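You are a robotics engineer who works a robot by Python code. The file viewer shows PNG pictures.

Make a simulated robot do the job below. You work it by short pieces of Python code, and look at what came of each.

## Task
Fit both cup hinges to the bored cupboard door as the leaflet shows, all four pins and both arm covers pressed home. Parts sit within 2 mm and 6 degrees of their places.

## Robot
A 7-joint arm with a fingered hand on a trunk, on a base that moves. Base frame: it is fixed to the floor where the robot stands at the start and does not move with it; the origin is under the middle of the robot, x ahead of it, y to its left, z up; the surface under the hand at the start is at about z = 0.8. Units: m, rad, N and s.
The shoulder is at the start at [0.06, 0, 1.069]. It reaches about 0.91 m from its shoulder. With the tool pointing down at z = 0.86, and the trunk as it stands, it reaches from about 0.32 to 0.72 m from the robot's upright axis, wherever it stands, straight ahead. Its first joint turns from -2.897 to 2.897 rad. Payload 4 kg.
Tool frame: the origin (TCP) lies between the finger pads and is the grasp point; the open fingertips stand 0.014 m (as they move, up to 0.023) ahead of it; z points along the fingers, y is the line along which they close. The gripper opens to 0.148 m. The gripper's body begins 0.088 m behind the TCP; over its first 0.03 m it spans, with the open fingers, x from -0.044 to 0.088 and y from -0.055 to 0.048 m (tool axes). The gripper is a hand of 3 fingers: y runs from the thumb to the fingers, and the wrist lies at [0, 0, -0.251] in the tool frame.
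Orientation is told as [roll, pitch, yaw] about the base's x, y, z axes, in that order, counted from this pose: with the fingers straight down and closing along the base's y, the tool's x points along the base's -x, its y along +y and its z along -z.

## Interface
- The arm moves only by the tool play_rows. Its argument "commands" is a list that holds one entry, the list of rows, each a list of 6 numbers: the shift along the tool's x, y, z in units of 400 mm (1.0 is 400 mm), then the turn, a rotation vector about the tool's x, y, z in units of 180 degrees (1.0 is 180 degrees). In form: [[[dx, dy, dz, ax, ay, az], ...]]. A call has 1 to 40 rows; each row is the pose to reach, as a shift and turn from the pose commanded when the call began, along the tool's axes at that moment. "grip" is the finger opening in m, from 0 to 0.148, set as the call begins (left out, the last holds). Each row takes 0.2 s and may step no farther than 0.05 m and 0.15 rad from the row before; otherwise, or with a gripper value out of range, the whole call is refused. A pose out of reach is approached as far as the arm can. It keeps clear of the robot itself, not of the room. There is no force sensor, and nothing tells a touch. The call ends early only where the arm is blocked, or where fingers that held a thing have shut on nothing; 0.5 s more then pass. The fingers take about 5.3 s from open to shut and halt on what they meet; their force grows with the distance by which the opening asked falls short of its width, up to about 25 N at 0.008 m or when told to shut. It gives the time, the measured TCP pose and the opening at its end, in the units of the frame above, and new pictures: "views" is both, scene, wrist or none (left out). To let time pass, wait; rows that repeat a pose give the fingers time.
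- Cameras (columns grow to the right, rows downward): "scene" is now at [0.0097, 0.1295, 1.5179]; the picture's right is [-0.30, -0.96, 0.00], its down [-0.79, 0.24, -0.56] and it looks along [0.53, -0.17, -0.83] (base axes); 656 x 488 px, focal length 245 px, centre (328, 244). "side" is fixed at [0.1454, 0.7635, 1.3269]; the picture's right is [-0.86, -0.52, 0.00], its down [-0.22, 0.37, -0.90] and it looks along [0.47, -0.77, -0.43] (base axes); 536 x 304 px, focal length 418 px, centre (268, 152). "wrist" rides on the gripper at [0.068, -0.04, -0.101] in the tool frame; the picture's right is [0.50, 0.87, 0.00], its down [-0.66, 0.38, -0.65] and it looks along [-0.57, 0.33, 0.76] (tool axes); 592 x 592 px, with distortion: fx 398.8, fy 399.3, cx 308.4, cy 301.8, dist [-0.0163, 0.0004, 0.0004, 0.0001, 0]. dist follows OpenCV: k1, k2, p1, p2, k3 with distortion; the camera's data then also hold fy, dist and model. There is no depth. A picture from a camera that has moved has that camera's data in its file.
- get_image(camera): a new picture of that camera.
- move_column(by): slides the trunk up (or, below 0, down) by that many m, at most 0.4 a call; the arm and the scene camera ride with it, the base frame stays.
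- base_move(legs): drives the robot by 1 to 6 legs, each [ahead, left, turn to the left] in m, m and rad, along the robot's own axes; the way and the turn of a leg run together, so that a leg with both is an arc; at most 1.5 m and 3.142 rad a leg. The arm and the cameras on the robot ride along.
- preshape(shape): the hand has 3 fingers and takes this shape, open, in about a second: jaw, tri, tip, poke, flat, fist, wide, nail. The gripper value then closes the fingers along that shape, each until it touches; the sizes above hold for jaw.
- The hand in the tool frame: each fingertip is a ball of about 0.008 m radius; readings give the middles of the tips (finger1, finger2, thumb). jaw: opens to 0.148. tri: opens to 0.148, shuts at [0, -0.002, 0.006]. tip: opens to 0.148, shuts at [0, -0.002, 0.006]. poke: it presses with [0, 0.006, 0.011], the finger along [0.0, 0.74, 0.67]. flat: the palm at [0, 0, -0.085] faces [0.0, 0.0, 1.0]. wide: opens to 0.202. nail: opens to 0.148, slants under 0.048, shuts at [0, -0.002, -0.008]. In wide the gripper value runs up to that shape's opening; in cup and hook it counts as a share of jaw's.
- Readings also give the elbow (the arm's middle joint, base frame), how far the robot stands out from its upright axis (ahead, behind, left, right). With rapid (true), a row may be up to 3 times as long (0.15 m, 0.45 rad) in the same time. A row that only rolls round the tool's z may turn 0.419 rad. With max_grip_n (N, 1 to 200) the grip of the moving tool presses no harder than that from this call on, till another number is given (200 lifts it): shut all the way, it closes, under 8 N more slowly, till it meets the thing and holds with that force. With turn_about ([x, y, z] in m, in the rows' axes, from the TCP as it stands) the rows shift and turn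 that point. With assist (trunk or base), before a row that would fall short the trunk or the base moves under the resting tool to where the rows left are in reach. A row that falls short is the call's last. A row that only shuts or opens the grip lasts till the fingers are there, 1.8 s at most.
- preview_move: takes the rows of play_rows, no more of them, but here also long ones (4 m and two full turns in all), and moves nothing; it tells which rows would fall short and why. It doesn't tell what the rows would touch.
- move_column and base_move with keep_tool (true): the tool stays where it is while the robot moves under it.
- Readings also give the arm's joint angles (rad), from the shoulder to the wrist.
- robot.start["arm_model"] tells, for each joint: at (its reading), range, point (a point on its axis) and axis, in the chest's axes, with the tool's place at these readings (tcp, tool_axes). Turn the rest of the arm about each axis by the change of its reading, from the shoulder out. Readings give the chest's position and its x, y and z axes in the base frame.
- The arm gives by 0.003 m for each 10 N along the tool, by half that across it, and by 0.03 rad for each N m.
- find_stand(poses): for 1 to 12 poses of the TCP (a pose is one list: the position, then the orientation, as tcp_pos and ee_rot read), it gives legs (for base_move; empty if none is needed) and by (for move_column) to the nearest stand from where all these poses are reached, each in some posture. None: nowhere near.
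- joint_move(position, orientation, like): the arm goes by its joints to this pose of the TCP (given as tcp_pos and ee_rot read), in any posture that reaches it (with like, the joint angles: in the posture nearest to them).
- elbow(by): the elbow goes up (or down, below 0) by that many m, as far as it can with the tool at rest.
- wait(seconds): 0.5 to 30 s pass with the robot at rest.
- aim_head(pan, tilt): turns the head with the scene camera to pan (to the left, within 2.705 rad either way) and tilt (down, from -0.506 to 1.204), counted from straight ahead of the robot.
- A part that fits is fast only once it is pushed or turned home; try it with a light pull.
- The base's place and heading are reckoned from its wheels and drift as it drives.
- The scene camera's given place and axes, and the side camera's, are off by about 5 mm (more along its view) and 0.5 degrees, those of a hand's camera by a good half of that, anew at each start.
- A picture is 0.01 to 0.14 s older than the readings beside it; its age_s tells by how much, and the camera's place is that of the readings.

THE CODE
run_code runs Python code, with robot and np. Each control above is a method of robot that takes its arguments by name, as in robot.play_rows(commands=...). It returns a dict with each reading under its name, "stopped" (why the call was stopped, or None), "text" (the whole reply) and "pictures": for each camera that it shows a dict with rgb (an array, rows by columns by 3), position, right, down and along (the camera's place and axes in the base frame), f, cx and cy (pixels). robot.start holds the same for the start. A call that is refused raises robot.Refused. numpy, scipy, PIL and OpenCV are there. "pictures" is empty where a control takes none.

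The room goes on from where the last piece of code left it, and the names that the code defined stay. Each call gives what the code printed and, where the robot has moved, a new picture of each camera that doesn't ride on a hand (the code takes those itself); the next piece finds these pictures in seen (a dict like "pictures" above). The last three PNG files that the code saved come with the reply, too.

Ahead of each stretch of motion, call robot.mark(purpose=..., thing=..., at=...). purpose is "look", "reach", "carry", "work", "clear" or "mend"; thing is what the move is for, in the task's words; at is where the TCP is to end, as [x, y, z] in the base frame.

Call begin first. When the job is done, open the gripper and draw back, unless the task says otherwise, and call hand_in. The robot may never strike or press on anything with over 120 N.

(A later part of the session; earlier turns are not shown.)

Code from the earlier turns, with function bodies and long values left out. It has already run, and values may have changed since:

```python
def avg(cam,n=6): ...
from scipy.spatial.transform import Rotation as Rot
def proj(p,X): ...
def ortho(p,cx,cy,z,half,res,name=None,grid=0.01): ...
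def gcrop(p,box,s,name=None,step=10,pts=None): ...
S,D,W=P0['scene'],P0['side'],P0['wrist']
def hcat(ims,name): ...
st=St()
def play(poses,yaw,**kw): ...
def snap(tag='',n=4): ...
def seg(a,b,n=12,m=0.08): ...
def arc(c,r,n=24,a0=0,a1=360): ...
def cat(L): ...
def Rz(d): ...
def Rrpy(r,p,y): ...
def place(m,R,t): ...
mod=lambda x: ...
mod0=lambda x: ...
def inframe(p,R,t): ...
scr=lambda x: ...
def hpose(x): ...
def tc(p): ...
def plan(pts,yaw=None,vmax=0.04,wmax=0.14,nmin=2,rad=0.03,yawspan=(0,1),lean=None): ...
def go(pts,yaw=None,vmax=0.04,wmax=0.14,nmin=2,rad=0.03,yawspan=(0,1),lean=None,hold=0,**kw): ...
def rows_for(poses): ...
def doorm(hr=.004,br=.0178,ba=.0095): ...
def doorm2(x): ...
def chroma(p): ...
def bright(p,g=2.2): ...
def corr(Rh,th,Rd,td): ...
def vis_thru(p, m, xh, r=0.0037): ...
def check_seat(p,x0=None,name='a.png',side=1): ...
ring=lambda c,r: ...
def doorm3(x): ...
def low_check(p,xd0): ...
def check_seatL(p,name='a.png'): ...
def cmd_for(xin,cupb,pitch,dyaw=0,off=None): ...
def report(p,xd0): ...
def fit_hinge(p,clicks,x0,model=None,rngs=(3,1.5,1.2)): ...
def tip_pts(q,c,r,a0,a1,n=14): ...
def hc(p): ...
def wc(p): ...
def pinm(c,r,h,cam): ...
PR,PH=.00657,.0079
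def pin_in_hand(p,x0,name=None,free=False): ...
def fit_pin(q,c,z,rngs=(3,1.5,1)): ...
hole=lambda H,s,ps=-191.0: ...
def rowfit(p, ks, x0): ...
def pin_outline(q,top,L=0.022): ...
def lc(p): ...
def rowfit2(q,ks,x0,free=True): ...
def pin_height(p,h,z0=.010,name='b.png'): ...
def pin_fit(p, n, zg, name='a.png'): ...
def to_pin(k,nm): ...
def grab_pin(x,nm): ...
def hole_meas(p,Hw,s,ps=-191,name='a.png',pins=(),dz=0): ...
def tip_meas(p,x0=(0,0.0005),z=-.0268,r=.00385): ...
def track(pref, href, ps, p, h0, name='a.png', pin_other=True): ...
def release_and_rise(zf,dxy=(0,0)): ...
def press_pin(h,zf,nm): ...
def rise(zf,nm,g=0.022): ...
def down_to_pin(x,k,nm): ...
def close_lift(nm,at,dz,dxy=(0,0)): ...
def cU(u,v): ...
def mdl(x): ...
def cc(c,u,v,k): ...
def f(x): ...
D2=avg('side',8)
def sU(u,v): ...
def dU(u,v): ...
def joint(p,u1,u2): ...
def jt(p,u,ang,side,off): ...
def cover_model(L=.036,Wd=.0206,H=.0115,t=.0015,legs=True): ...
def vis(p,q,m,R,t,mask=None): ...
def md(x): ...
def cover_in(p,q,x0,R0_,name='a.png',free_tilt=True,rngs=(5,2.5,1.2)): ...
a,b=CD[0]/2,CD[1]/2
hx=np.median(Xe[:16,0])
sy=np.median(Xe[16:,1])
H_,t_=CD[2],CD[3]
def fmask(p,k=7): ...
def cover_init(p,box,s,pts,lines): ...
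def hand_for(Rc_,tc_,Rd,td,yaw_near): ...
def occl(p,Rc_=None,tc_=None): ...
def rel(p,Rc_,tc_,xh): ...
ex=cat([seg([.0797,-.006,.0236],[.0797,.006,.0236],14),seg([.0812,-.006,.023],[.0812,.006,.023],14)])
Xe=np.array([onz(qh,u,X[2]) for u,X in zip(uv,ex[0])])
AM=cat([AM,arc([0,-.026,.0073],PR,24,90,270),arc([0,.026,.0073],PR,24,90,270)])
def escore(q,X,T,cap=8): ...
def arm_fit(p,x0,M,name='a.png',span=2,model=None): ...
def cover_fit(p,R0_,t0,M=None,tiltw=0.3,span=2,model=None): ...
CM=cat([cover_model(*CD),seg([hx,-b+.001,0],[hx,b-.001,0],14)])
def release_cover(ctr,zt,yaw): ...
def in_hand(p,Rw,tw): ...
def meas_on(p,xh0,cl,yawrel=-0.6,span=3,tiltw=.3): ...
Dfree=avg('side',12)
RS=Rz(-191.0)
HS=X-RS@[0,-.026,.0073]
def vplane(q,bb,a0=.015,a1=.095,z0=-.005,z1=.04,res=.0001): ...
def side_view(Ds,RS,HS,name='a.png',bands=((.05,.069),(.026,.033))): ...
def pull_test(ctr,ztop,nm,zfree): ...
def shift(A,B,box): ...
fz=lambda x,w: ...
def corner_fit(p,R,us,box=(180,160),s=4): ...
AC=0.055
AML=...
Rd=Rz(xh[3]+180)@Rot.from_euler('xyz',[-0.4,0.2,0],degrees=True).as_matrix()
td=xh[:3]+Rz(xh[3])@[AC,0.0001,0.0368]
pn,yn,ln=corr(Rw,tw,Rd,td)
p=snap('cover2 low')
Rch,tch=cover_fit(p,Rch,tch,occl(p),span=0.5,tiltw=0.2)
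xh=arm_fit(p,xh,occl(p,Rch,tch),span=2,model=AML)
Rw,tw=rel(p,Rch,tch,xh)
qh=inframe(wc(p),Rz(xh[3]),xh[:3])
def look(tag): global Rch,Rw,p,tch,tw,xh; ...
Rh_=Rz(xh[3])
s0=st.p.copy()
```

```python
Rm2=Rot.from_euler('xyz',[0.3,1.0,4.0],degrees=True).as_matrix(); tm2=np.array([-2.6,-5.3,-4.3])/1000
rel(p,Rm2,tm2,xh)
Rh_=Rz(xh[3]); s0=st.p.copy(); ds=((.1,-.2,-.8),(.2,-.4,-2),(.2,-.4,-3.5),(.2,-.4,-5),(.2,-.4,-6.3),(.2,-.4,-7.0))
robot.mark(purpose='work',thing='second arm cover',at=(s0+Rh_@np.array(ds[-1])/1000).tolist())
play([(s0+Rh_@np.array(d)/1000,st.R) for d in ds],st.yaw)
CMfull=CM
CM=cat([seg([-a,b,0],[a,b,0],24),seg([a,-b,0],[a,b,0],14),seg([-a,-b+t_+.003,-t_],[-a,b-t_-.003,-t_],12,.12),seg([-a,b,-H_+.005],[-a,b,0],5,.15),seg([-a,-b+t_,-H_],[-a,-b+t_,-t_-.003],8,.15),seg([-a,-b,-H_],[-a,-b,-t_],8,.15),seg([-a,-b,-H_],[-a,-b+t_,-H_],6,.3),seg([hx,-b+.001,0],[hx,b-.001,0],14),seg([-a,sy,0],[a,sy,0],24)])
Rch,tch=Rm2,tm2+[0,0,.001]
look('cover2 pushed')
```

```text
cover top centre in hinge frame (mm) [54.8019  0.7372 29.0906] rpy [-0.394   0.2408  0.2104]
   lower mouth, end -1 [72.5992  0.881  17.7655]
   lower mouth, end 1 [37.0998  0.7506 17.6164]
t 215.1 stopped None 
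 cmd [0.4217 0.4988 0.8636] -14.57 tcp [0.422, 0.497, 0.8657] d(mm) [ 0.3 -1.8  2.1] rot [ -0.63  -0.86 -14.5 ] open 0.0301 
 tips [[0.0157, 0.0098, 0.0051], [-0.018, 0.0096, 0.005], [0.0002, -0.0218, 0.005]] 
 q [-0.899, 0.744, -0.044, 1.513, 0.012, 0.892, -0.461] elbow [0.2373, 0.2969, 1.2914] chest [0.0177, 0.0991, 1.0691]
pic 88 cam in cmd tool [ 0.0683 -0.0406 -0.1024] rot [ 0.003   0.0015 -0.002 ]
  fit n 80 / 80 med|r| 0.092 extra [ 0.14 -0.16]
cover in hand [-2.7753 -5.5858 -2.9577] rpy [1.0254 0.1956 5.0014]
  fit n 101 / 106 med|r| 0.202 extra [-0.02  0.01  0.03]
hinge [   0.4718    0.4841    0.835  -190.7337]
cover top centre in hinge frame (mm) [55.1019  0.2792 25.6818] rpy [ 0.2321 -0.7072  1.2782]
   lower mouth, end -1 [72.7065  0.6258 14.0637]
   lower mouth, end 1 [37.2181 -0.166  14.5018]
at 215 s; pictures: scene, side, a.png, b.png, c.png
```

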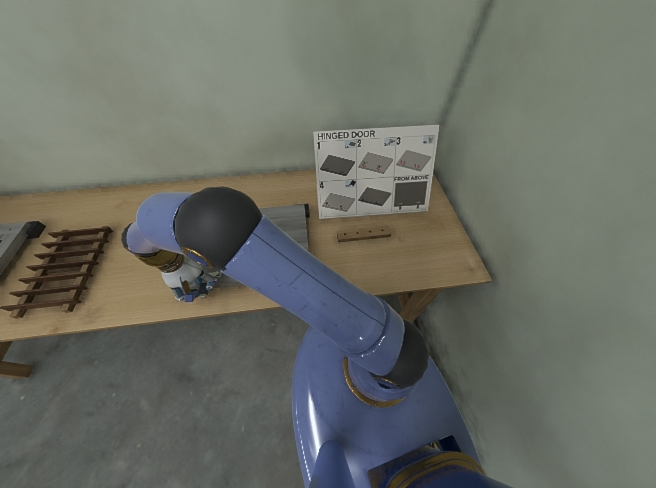

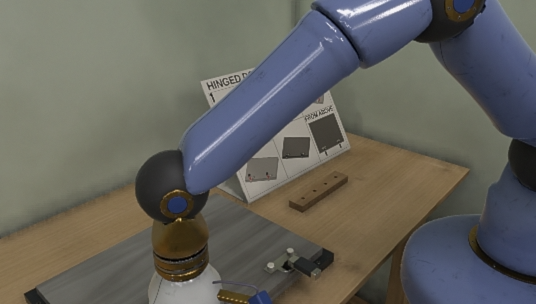

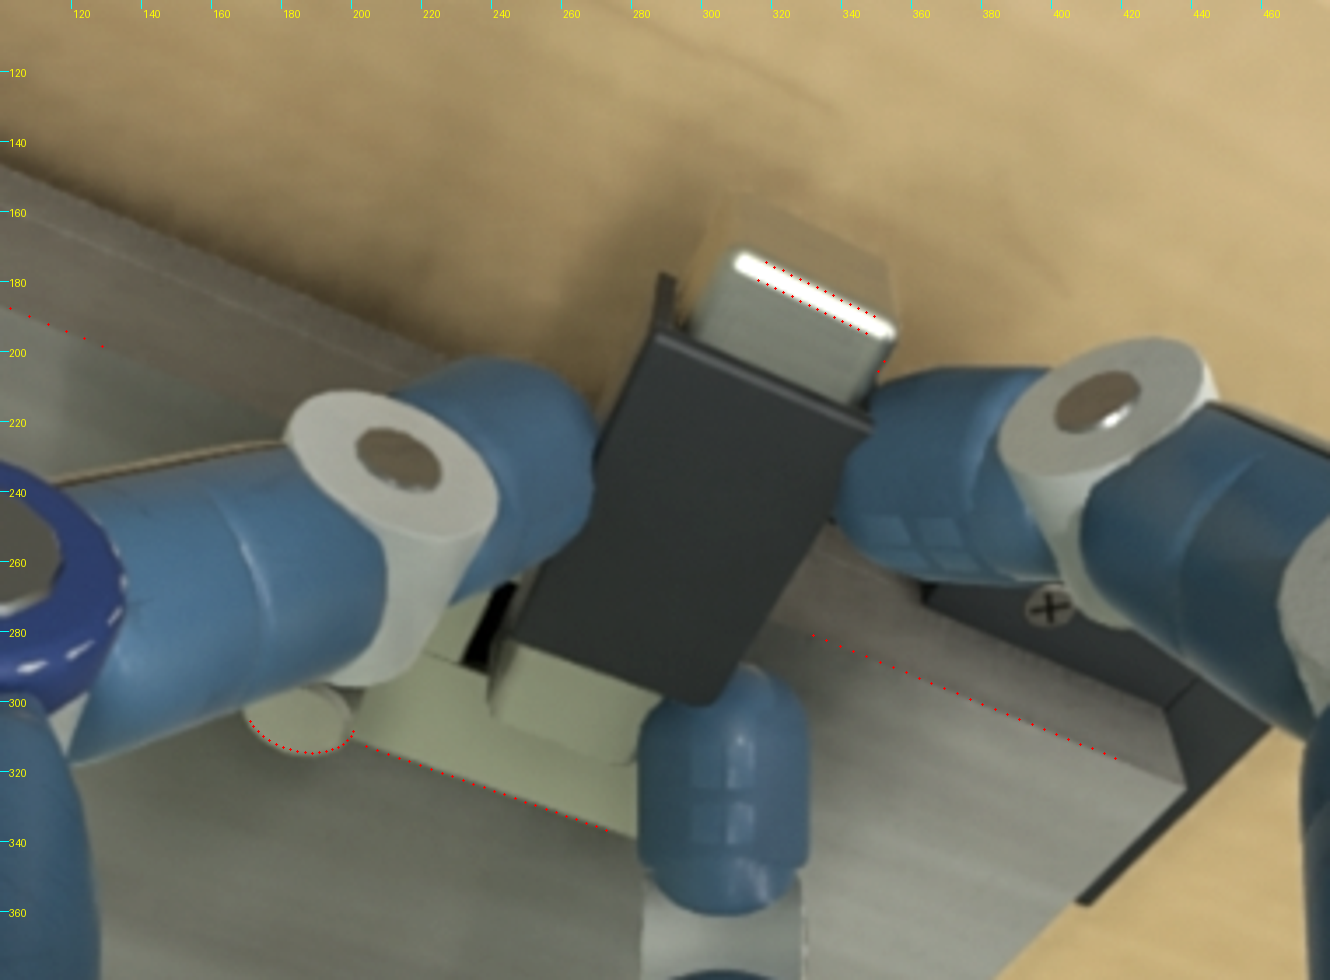

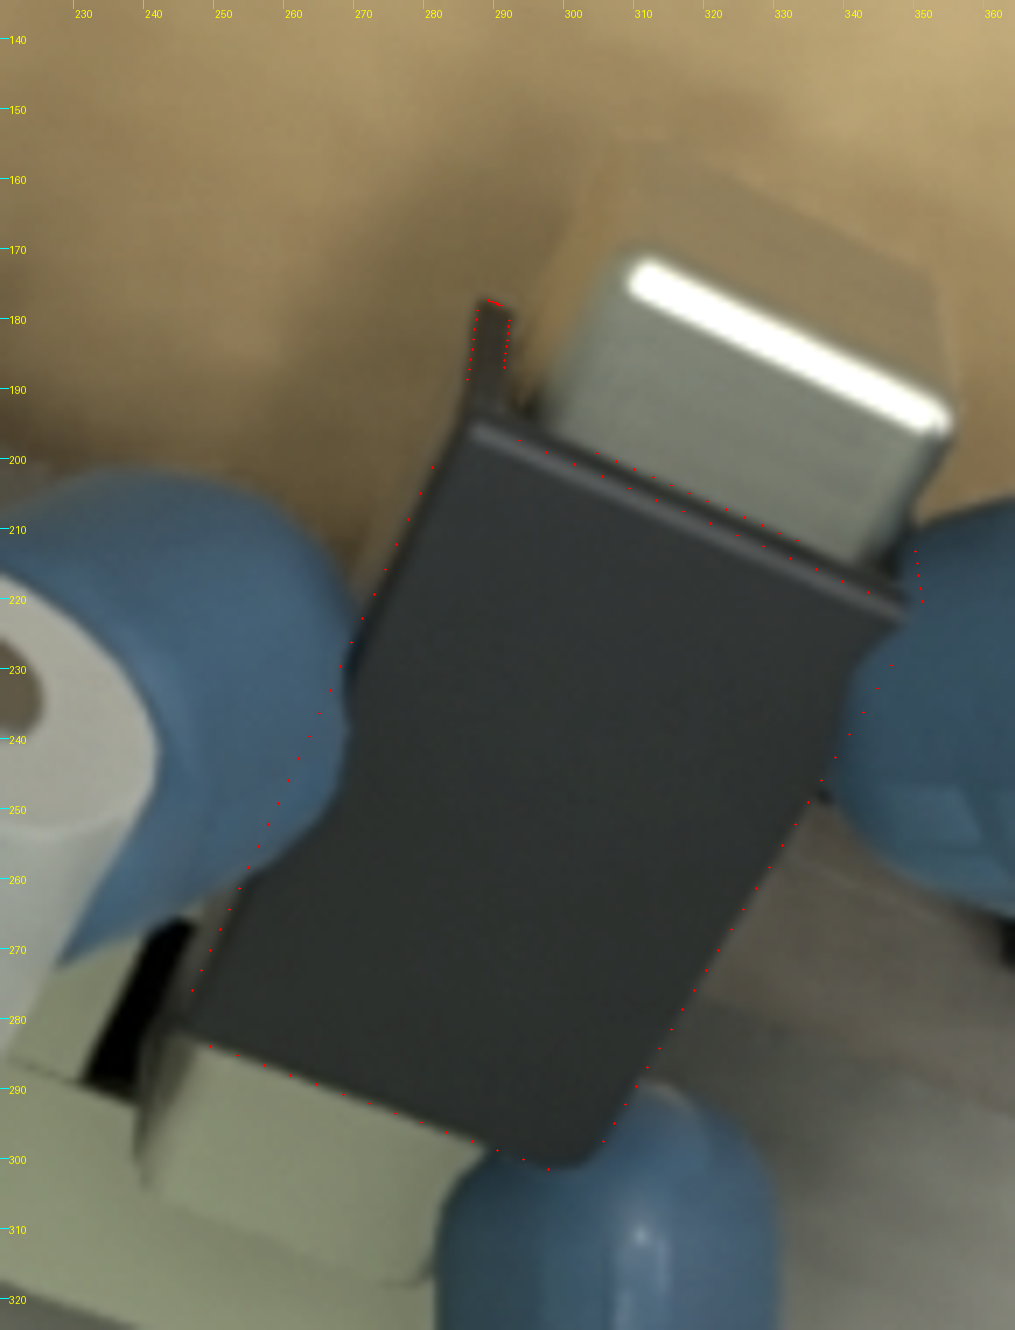

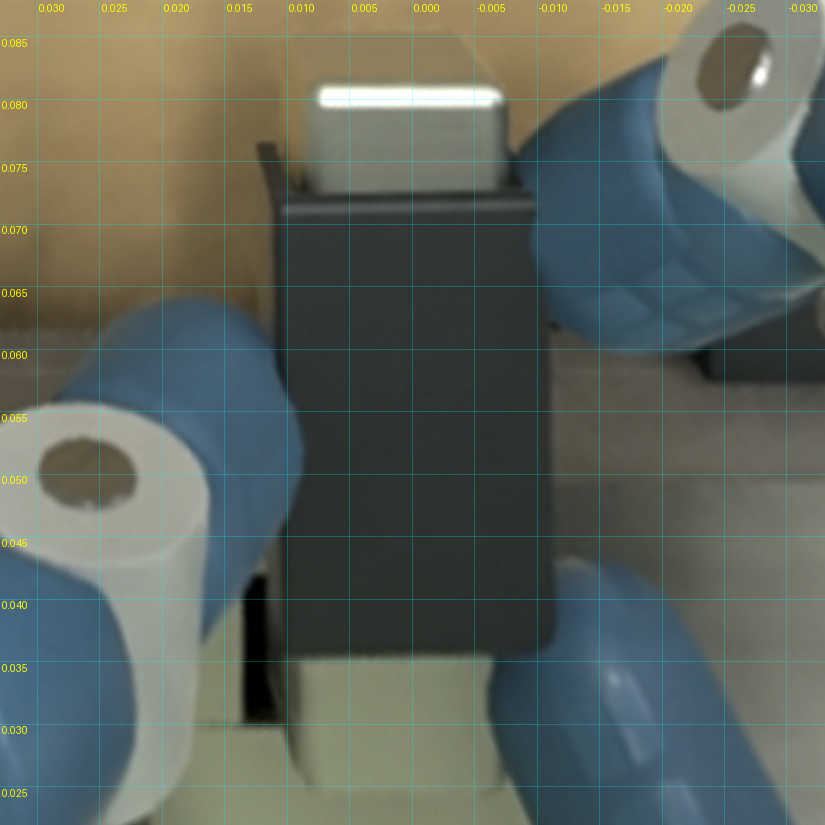

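```python
release_cover(tw.copy(),0.891,-10.8)
p=snap('cover2 free'); pfree2=p
AMR=AM; AM=AML
xh,Rw,tw=meas_on(p,[0.4725,0.4838,0.8372,-190.7],np.array([.055,0,.026]),yawrel=1.0)
```

```text
t 217.4 stopped None 
 cmd [0.4176 0.4941 0.891 ] -10.8 tcp [0.4174, 0.4931, 0.8898] d(mm) [-0.2 -1.  -1.2] rot [ -0.17   0.06 -11.12] open 0.0396 
 tips [[0.0227, 0.0141, 0.0064], [-0.0244, 0.0138, 0.006], [0.0003, -0.0277, 0.0066]] 
 q [-0.873, 0.682, -0.017, 1.536, 0.012, 0.927, -0.527] elbow [0.2363, 0.2836, 1.3043] chest [0.0182, 0.0997, 1.069]
pic 89 cam in cmd tool [ 0.069  -0.041  -0.0987] rot [ 0.0036 -0.0008  0.0054]
  fit n 75 / 80 med|r| 0.208 extra [-0.02 -0.02  0.01]
hinge [   0.4723    0.4846    0.8373 -190.6778]
  fit n 114 / 115 med|r| 0.011 extra [ 0.05 -0.02]
cover in hand [ -0.1588  -0.1631 -26.7594] rpy [ 0.3878 -0.0432  1.6346]
cover top centre in hinge frame (mm) [55.669   1.1139 26.9484] rpy [ 0.1828 -0.0826  1.2047]
   lower mouth, end -1 [73.3994  1.4503 15.5229]
   lower mouth, end 1 [37.9073  0.704  15.5741]
at 217 s; pictures: scene, side, a.png, b.png
```

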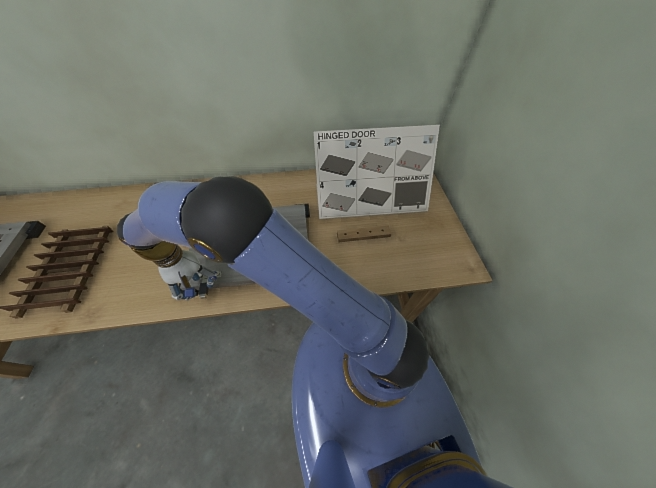

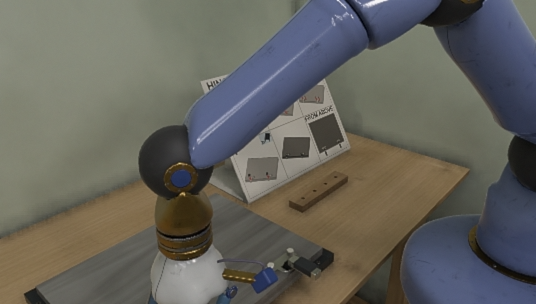

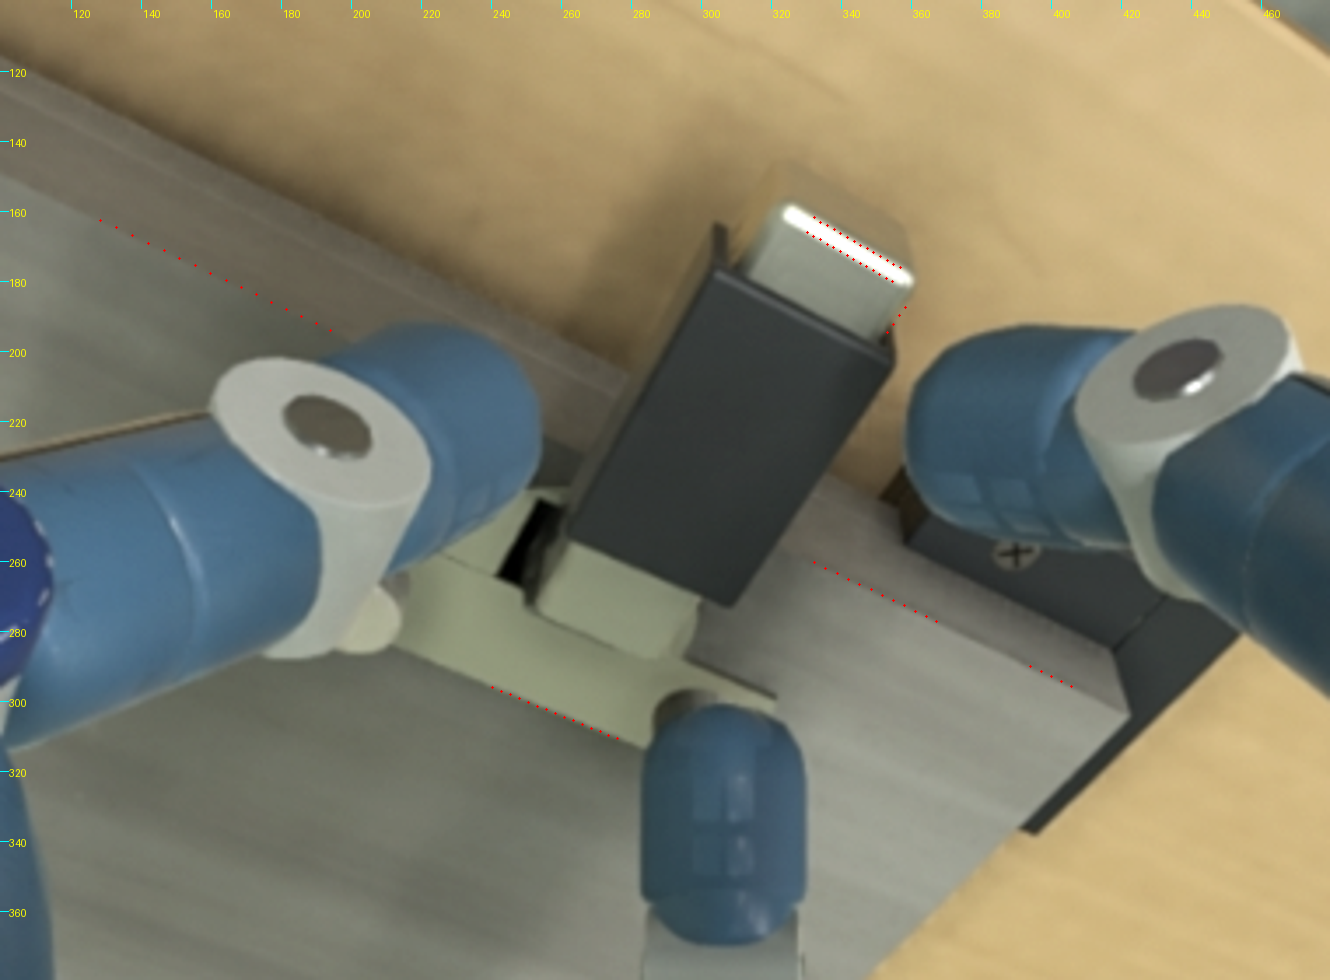

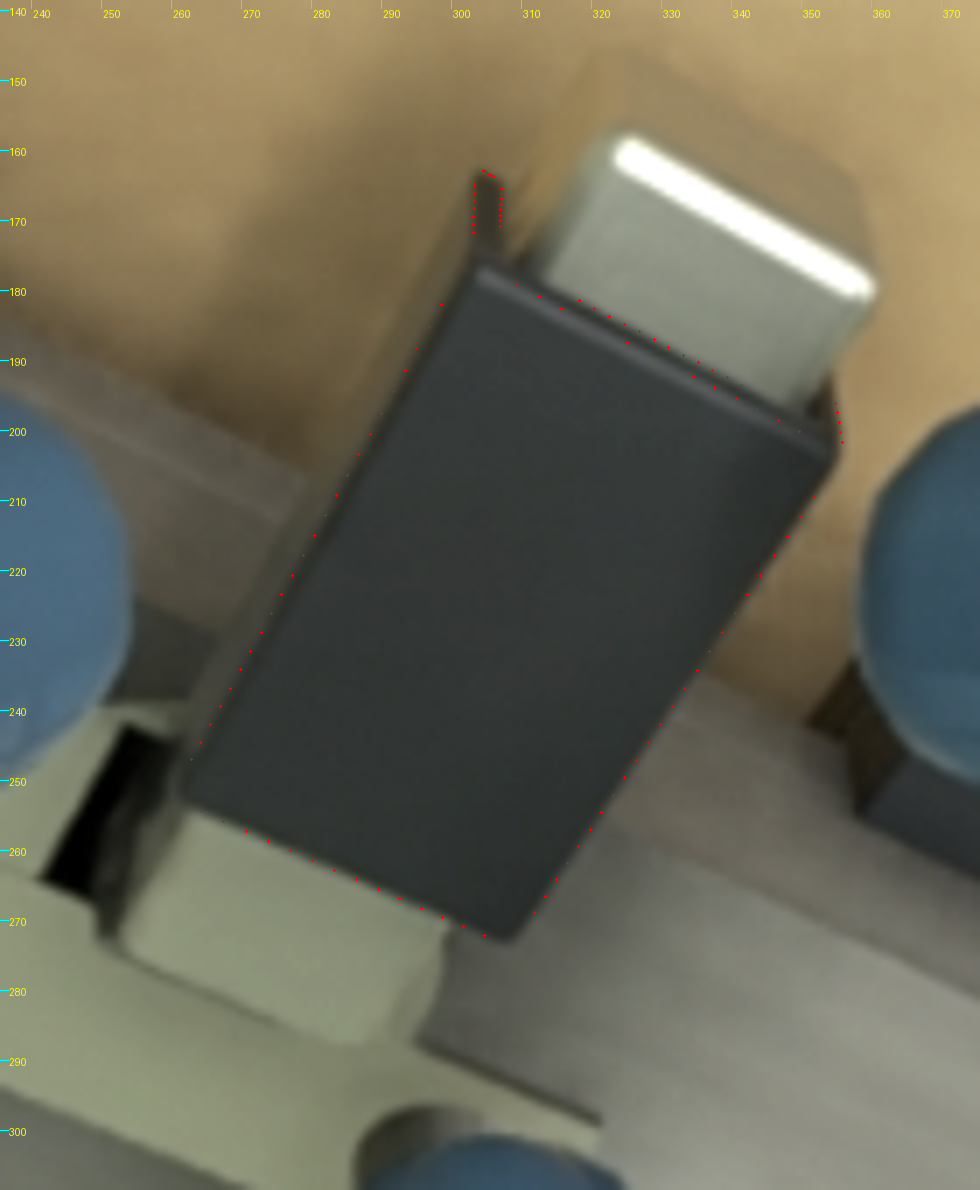

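```python
top=tw-Rz(xh[3])@[0.0008,0.0002,0]
robot.mark(purpose='work',thing='second arm cover',at=[top[0],top[1],0.8675])
zs=[.891,.8908,.8904,.8898,.889,.8875,.8855,.883,.880,.877,.874,.871,.8688,.8675]
r=play([(np.array([top[0],top[1],z]),st.R) for z in zs],st.yaw,grip=0.0,max_grip_n=200)
pp2=snap('cover2 pressed')
assert r['stopped'] is None and 0.875<r['tcp_pos'][2]<0.881
g=pull_test(tw+Rz(st.yaw)@[0.0004,0.0006,0],0.8632,'second arm cover',0.8835)
pa=snap('cover2 regrip')
go([st.p+[0,0,0.0025]],vmax=0.0015)
pb=snap('cover2 pull')
hcat([gcrop(bright(pa,1.4),(200,140,380,360),4.5,None,10),gcrop(bright(pb,1.4),(200,140,380,360),4.5,None,10)],'b.png')
for nm,box in (('door edge',(60,120,140,200)),('pin',(266,318,288,360)),('arm end',(300,165,352,205)),('cover end',(280,180,296,212))):
    try: print(nm,shift(pa,pb,box))
    except Exception as ex_: print(nm,'no match')
```

```text
t 221.7 stopped None 
 cmd [0.4182 0.4939 0.8675] -10.8 tcp [0.4212, 0.4944, 0.8785] d(mm) [ 3.   0.5 11. ] rot [  0.29  -0.29 -11.06] open 0.0 
 tips [[0.0046, 0.0033, 0.0044], [-0.005, 0.0032, 0.0043], [0.0001, -0.0054, 0.0045]] 
 q [-0.869, 0.703, -0.016, 1.541, 0.009, 0.89, -0.525] elbow [0.2346, 0.285, 1.3021] chest [0.0181, 0.098, 1.0688]
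pic 90 cam in cmd tool [ 0.0687 -0.0412 -0.1111] rot [-0.0046 -0.0052  0.0043]
t 222.6 stopped None 
 cmd [0.4182 0.4939 0.8835] -10.8 tcp [0.4193, 0.4916, 0.8826] d(mm) [ 1.1 -2.3 -0.9] rot [ -0.23   0.06 -11.12] open 0.0 
 tips [[0.0046, 0.0033, 0.0044], [-0.005, 0.0032, 0.0043], [0.0001, -0.0054, 0.0045]] 
 q [-0.869, 0.695, -0.012, 1.538, 0.007, 0.915, -0.524] elbow [0.2334, 0.2828, 1.3037] chest [0.0176, 0.0989, 1.0678]
t 225.4 stopped None 
 cmd [0.4191 0.5006 0.8662] -10.8 tcp [0.4187, 0.4996, 0.8662] d(mm) [-0.4 -1.   0. ] rot [ -0.23   0.06 -11.12] open 0.0414 
 tips [[0.0244, 0.0135, 0.0064], [-0.0246, 0.0148, 0.0053], [0.0003, -0.0278, 0.0067]] 
 q [-0.873, 0.737, -0.009, 1.518, 0.005, 0.888, -0.517] elbow [0.2417, 0.2935, 1.2919] chest [0.0176, 0.0987, 1.068]
t 226.8 stopped None 
 cmd [0.4191 0.5006 0.8662] -10.8 tcp [0.4192, 0.4988, 0.8649] d(mm) [ 0.1 -1.8 -1.3] rot [ -0.23   0.06 -11.12] open 0.0294 
 tips [[0.0147, 0.0099, 0.004], [-0.0162, 0.0119, 0.0052], [0.0004, -0.0218, 0.0056]] 
 q [-0.874, 0.738, -0.009, 1.518, 0.005, 0.888, -0.517] elbow [0.2403, 0.2921, 1.2932] chest [0.0177, 0.0988, 1.068]
pic 91 cam in cmd tool [ 0.069  -0.0413 -0.1005] rot [0.004  0.0008 0.0036]
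t 227.6 stopped None 
 cmd [0.4191 0.5006 0.8687] -10.8 tcp [0.4203, 0.499, 0.8657] d(mm) [ 1.2 -1.6 -3. ] rot [ -0.23   0.06 -11.12] open 0.0276 
 tips [[0.0142, 0.0103, 0.0056], [-0.0165, 0.0095, 0.0053], [0.0008, -0.023, 0.0058]] 
 q [-0.873, 0.737, -0.009, 1.518, 0.005, 0.89, -0.517] elbow [0.2416, 0.2903, 1.2907] chest [0.0179, 0.099, 1.068]
pic 92 cam in cmd tool [ 0.0686 -0.04   -0.0996] rot [0.0031 0.0014 0.0041]
door edge (array([ 2.21, -0.89], dtype=float32), 0.972)
pin (array([-0.32, -1.77], dtype=float32), 0.957)
arm end (array([-1.55, -1.85], dtype=float32), 0.998)
cover end (array([-1.3 , -1.74], dtype=float32), 0.932)
at 228 s; pictures: scene, side, b.png
```

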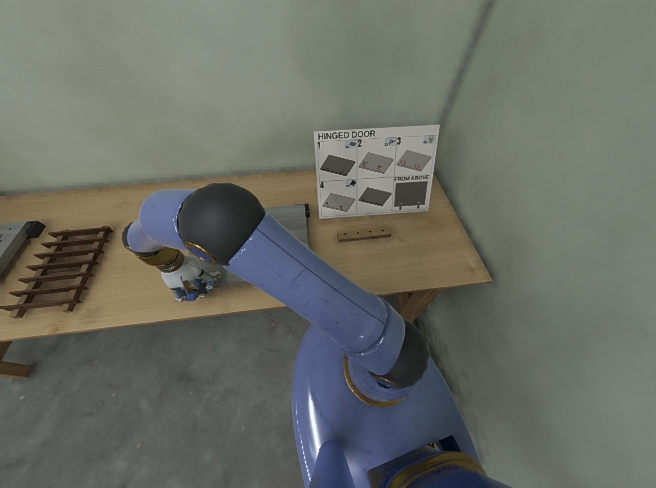

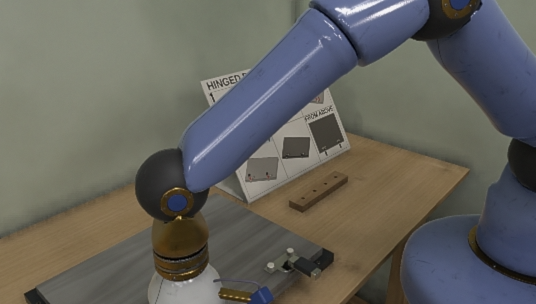

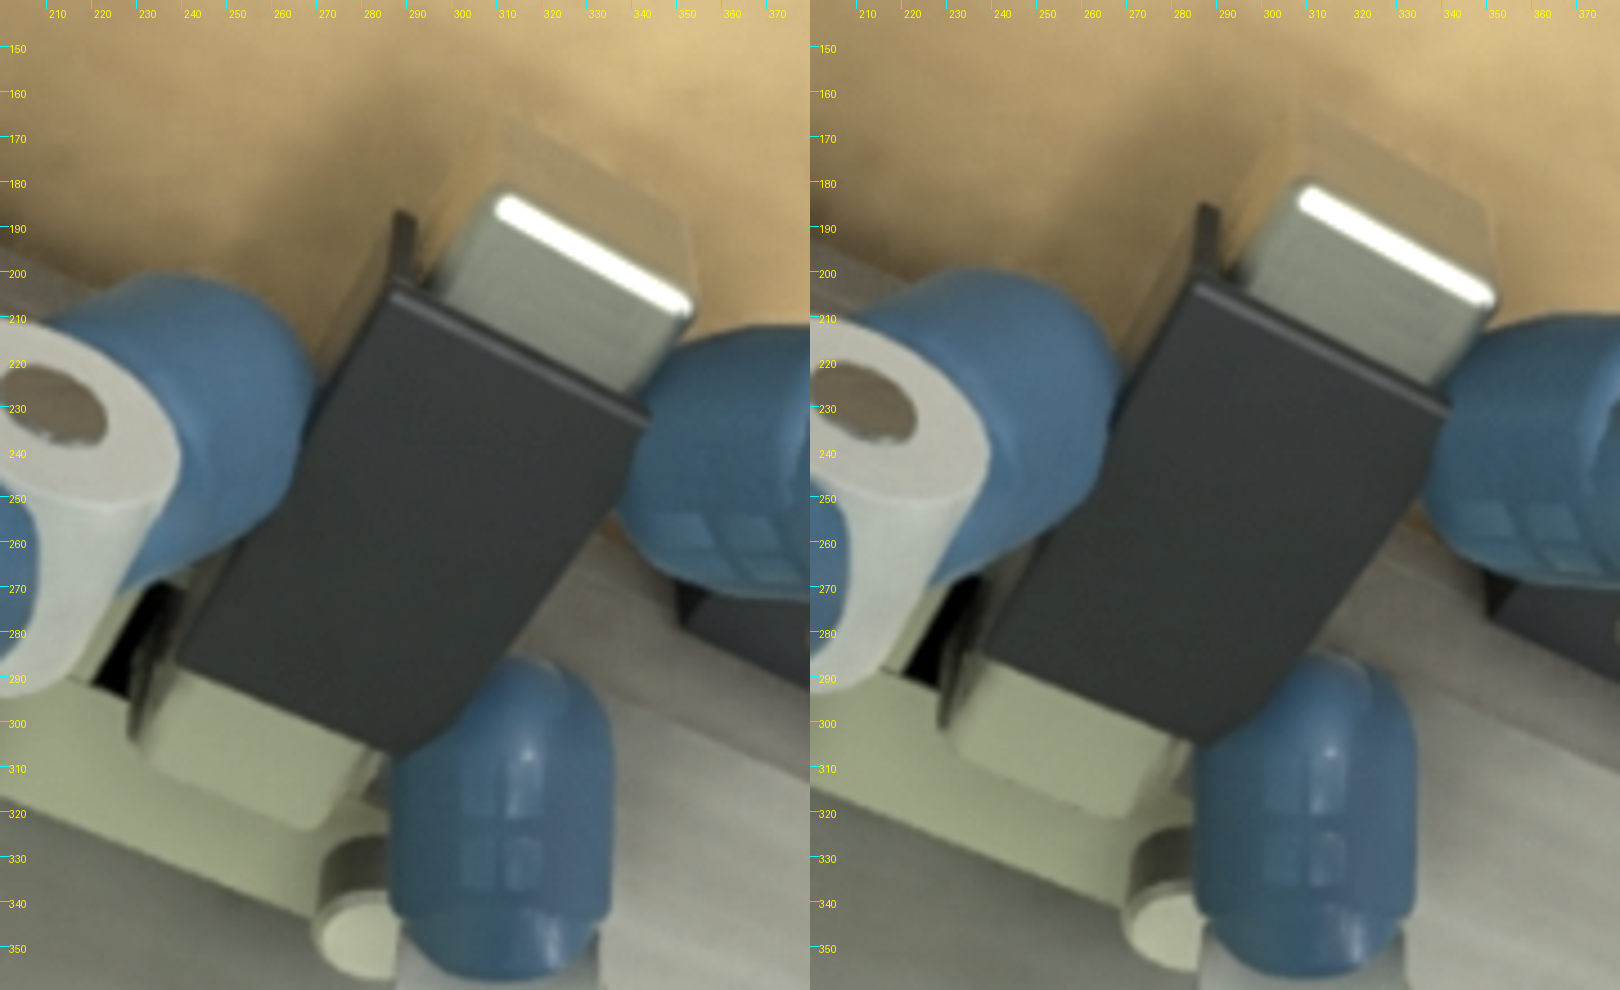

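```python
robot.mark(purpose='clear',thing='second arm cover',at=[st.p[0],st.p[1],0.925])
s0=st.p.copy()
play([(s0+[0,0,z],st.R) for z in (-.002,-.0035,-.0035,-.0025,.003,.013,.026,.039,.049,.055,.0565)],st.yaw,grip=0.075,max_grip_n=200)
p=snap('cover2 after',8)
gcrop(bright(p,1.3),(150,70,400,320),4.5,'c.png',20)
q=wc(p); M=fmask(p)
Rc_,tc_=in_hand(p,Rw,tw)
FLv=cat([seg([-.0091,-.018,0],[-.0091,.018,0],24),seg([.0091,-.035,-.0012],[.0091,-.02,-.0012],10),seg([.0091,.035,-.0012],[.0091,.02,-.0012],10),seg([.0323,-.075,-.0014],[.0323,-.022,-.0014],25),seg([.0323,.022,-.0014],[.0323,.045,-.0014],12),(Xe,ex[1]),arc([0,-.026,.0073],PR,24,90,270),arc([0,.026,.0073],PR,24,90,270)])
xh=arm_fit(p,xh,M,'a.png',span=3,model=FLv)
Rc_,tc_=in_hand(p,Rz(xh[3]+180),xh[:3]+Rz(xh[3])@[.0553,0,.0263]); Rc_,tc_=cover_fit(p,Rc_,tc_,M); Rw,tw=rel(p,Rc_,tc_,xh)
```

```text
t 230.1 stopped None 
 cmd [0.4191 0.5006 0.9252] -10.8 tcp [0.4185, 0.4994, 0.9246] d(mm) [-0.6 -1.2 -0.6] rot [ -0.11   0.06 -11.12] open 0.0749 
 tips [[0.0388, 0.023, 0.0063], [-0.0401, 0.0229, 0.0059], [0.0004, -0.0455, 0.0066]] 
 q [-0.869, 0.649, -0.002, 1.478, 0.0, 1.018, -0.511] elbow [0.2299, 0.2735, 1.3127] chest [0.0177, 0.0988, 1.068]
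pic 93 cam in cmd tool [ 0.0698 -0.0411 -0.0998] rot [0.0032 0.0014 0.0043]
  fit n 137 / 153 med|r| 0.158 extra [ 0.01  0.02 -0.01]
hinge [   0.4724    0.4843    0.8372 -190.6191]
  fit n 115 / 115 med|r| 0.102 extra [-0.04 -0.24]
cover in hand [ -0.368   -5.8193 -60.4251] rpy [ 0.0632 -0.8915  0.7177]
cover top centre in hinge frame (mm) [55.9219 -0.247  27.5586] rpy [-0.1206 -0.8066  0.291 ]
   lower mouth, end -1 [73.5093 -0.1337 15.9099]
   lower mouth, end 1 [38.0133 -0.314  16.4096]
at 230 s; pictures: scene, side, c.png, a.png
```

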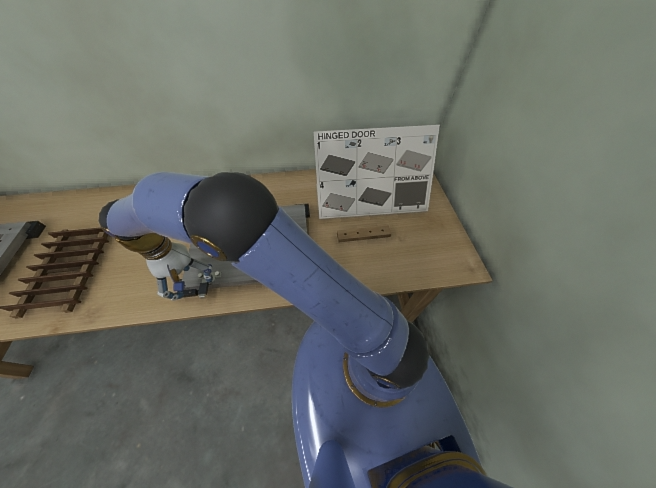

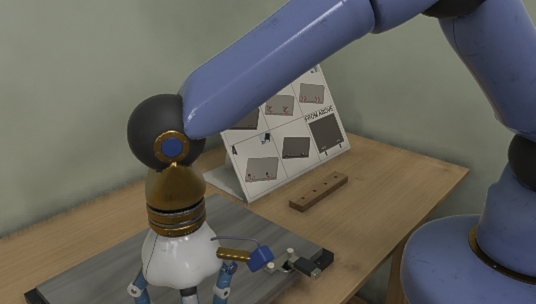

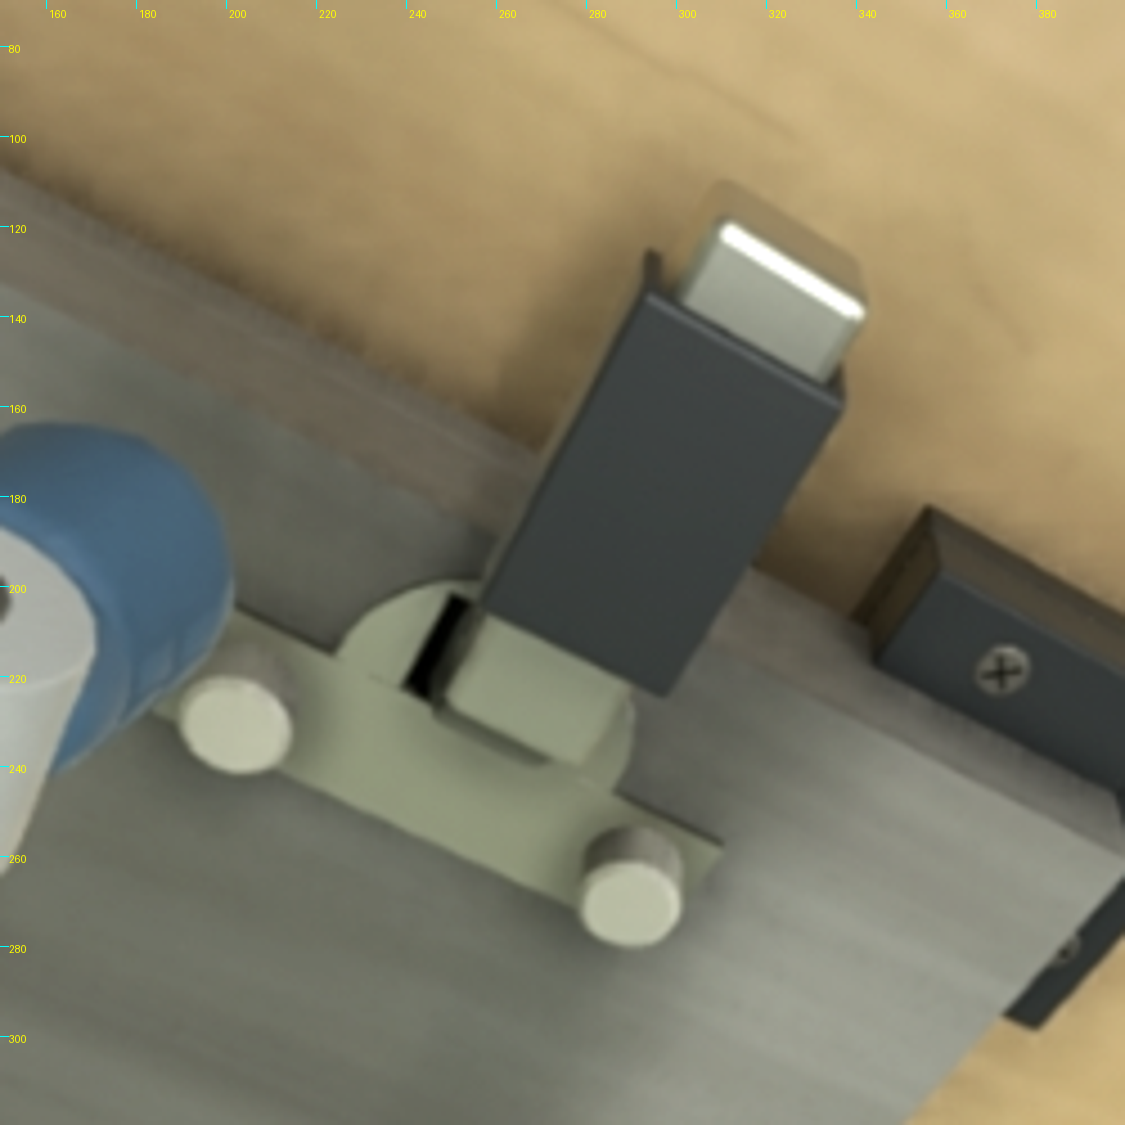

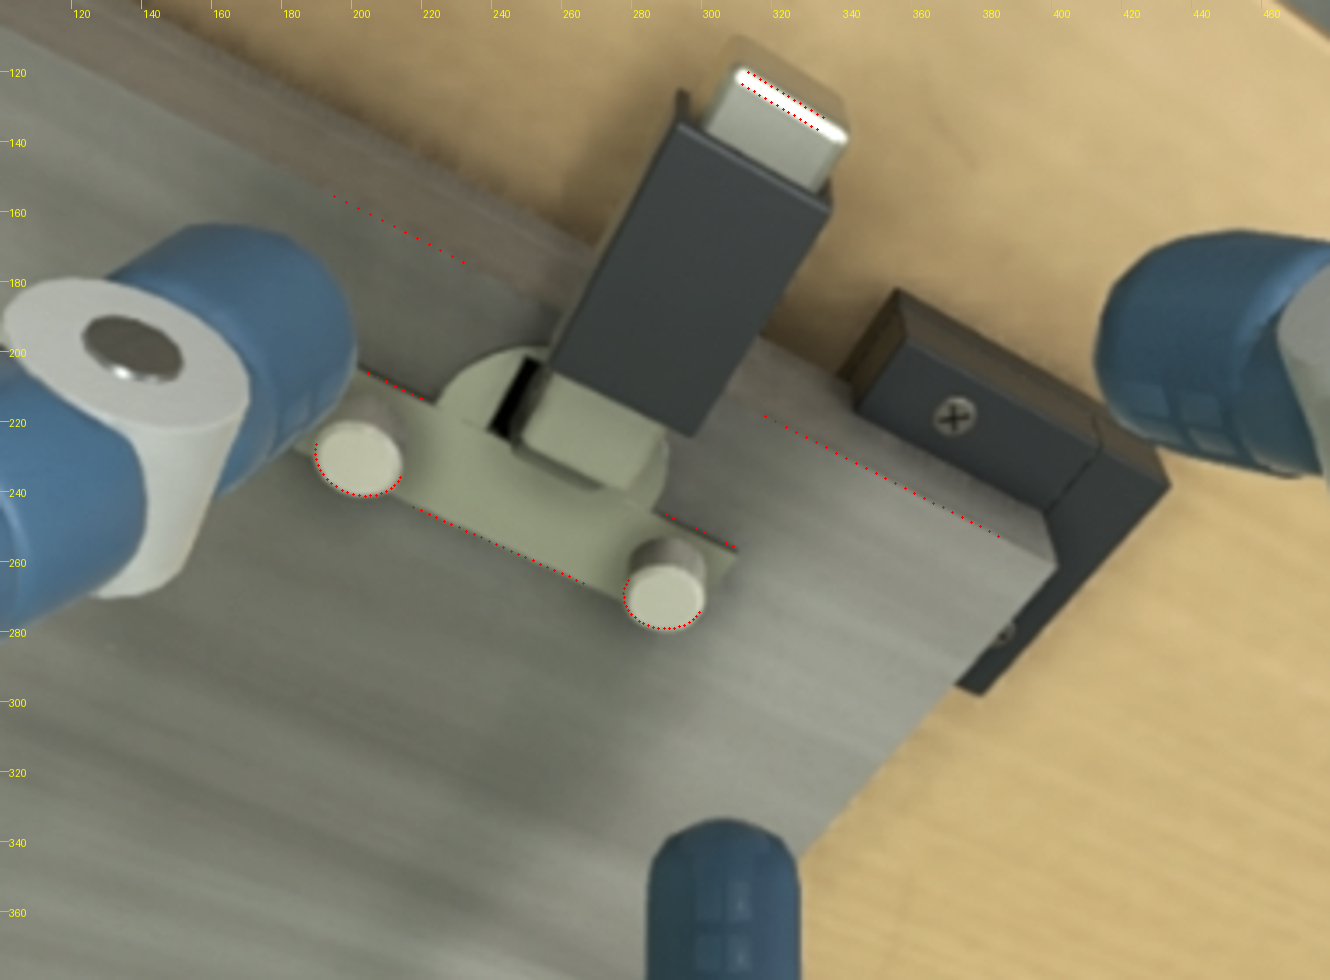

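```python
end=[0.39,0.38,1.05]
robot.mark(purpose='clear',thing='cupboard door with hinges',at=end)
go([[st.p[0],st.p[1],0.98],end],vmax=0.025,rad=0.05,grip=0.14)
p=snap('final',8); Df=avg('side',12); Sf=avg('scene',8)
gcrop(bright(p,1.2),(0,0,592,592),2,'a.png',0)
hcat([gcrop(bright(D2,1.3),(250,235,345,295),8,None,10),gcrop(bright(Df,1.3),(250,235,345,295),8,None,10)],'b.png')
side_view([Dfree,Df],RS,HS,'c.png')
for nm,box in (('pin 2',(261,258,278,277)),('pin 1',(282,244,297,254)),('door far corner',(200,186,235,205)),('door left',(30,262,70,300)),('block',(285,168,352,215)),('leaflet',(240,150,300,205))):
    print(nm,shift(D2,Df,box),'' if 'pin' in nm else shift(D,Df,box))
```

```text
t 232.8 stopped None 
 cmd [0.39 0.38 1.05] -10.8 tcp [0.3892, 0.3783, 1.0488] d(mm) [-0.8 -1.7 -1.2] rot [ -0.11   0.06 -11.12] open 0.1395 
 tips [[0.0677, 0.0393, 0.0054], [-0.0684, 0.0384, 0.0056], [-0.0001, -0.0783, 0.005]] 
 q [-0.745, 0.211, -0.014, 1.751, 0.0, 1.182, -0.648] elbow [0.1553, 0.1691, 1.3905] chest [0.0176, 0.0988, 1.068]
pic 94 cam in cmd tool [ 0.0706 -0.0402 -0.1003] rot [ 0.0032 -0.0006  0.0044]
lower edges (cover, arm) [np.float64(15.1), np.float64(13.0)] ends 36.899999999999864 73.49999999999964
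lower edges (cover, arm) [np.float64(14.9), np.float64(12.6)] ends 37.499999999999865 73.59999999999964
pin 2 (array([ 0.23, -0.22], dtype=float32), 0.961) 
pin 1 (array([ 0.25, -0.29], dtype=float32), 0.927) 
Traceback (most recent call last):
  File "code136", line 9, in <module>
    print(nm,shift(D2,Df,box),'' if 'pin' in nm else shift(D,Df,box))
             ~~~~~^^^^^^^^^^^
  File "code120", line 4, in shift
    w=np.eye(2,3,dtype=np.float32); c,w=cv2.findTransformECC(g(A),g(B),w,cv2.MOTION_TRANSLATION,(3,100,1e-6),None,1); return w[:,2].round(2),round(c,3)
                                        ~~~~~~~~~~~~~~~~~~~~^^^^^^^^^^^^^^^^^^^^^^^^^^^^^^^^^^^^^^^^^^^^^^^^^^^^^^^^
cv2.error: OpenCV(4.12.0) /io/opencv/modules/video/src/ecc.cpp:589: error: (-7:Iterations do not converge) The algorithm stopped before its convergence. The correlation is going to be minimized. Images may be uncorrelated or non-overlapped in function 'findTransformECC'
at 233 s; pictures: scene, side, a.png, b.png, c.png
```

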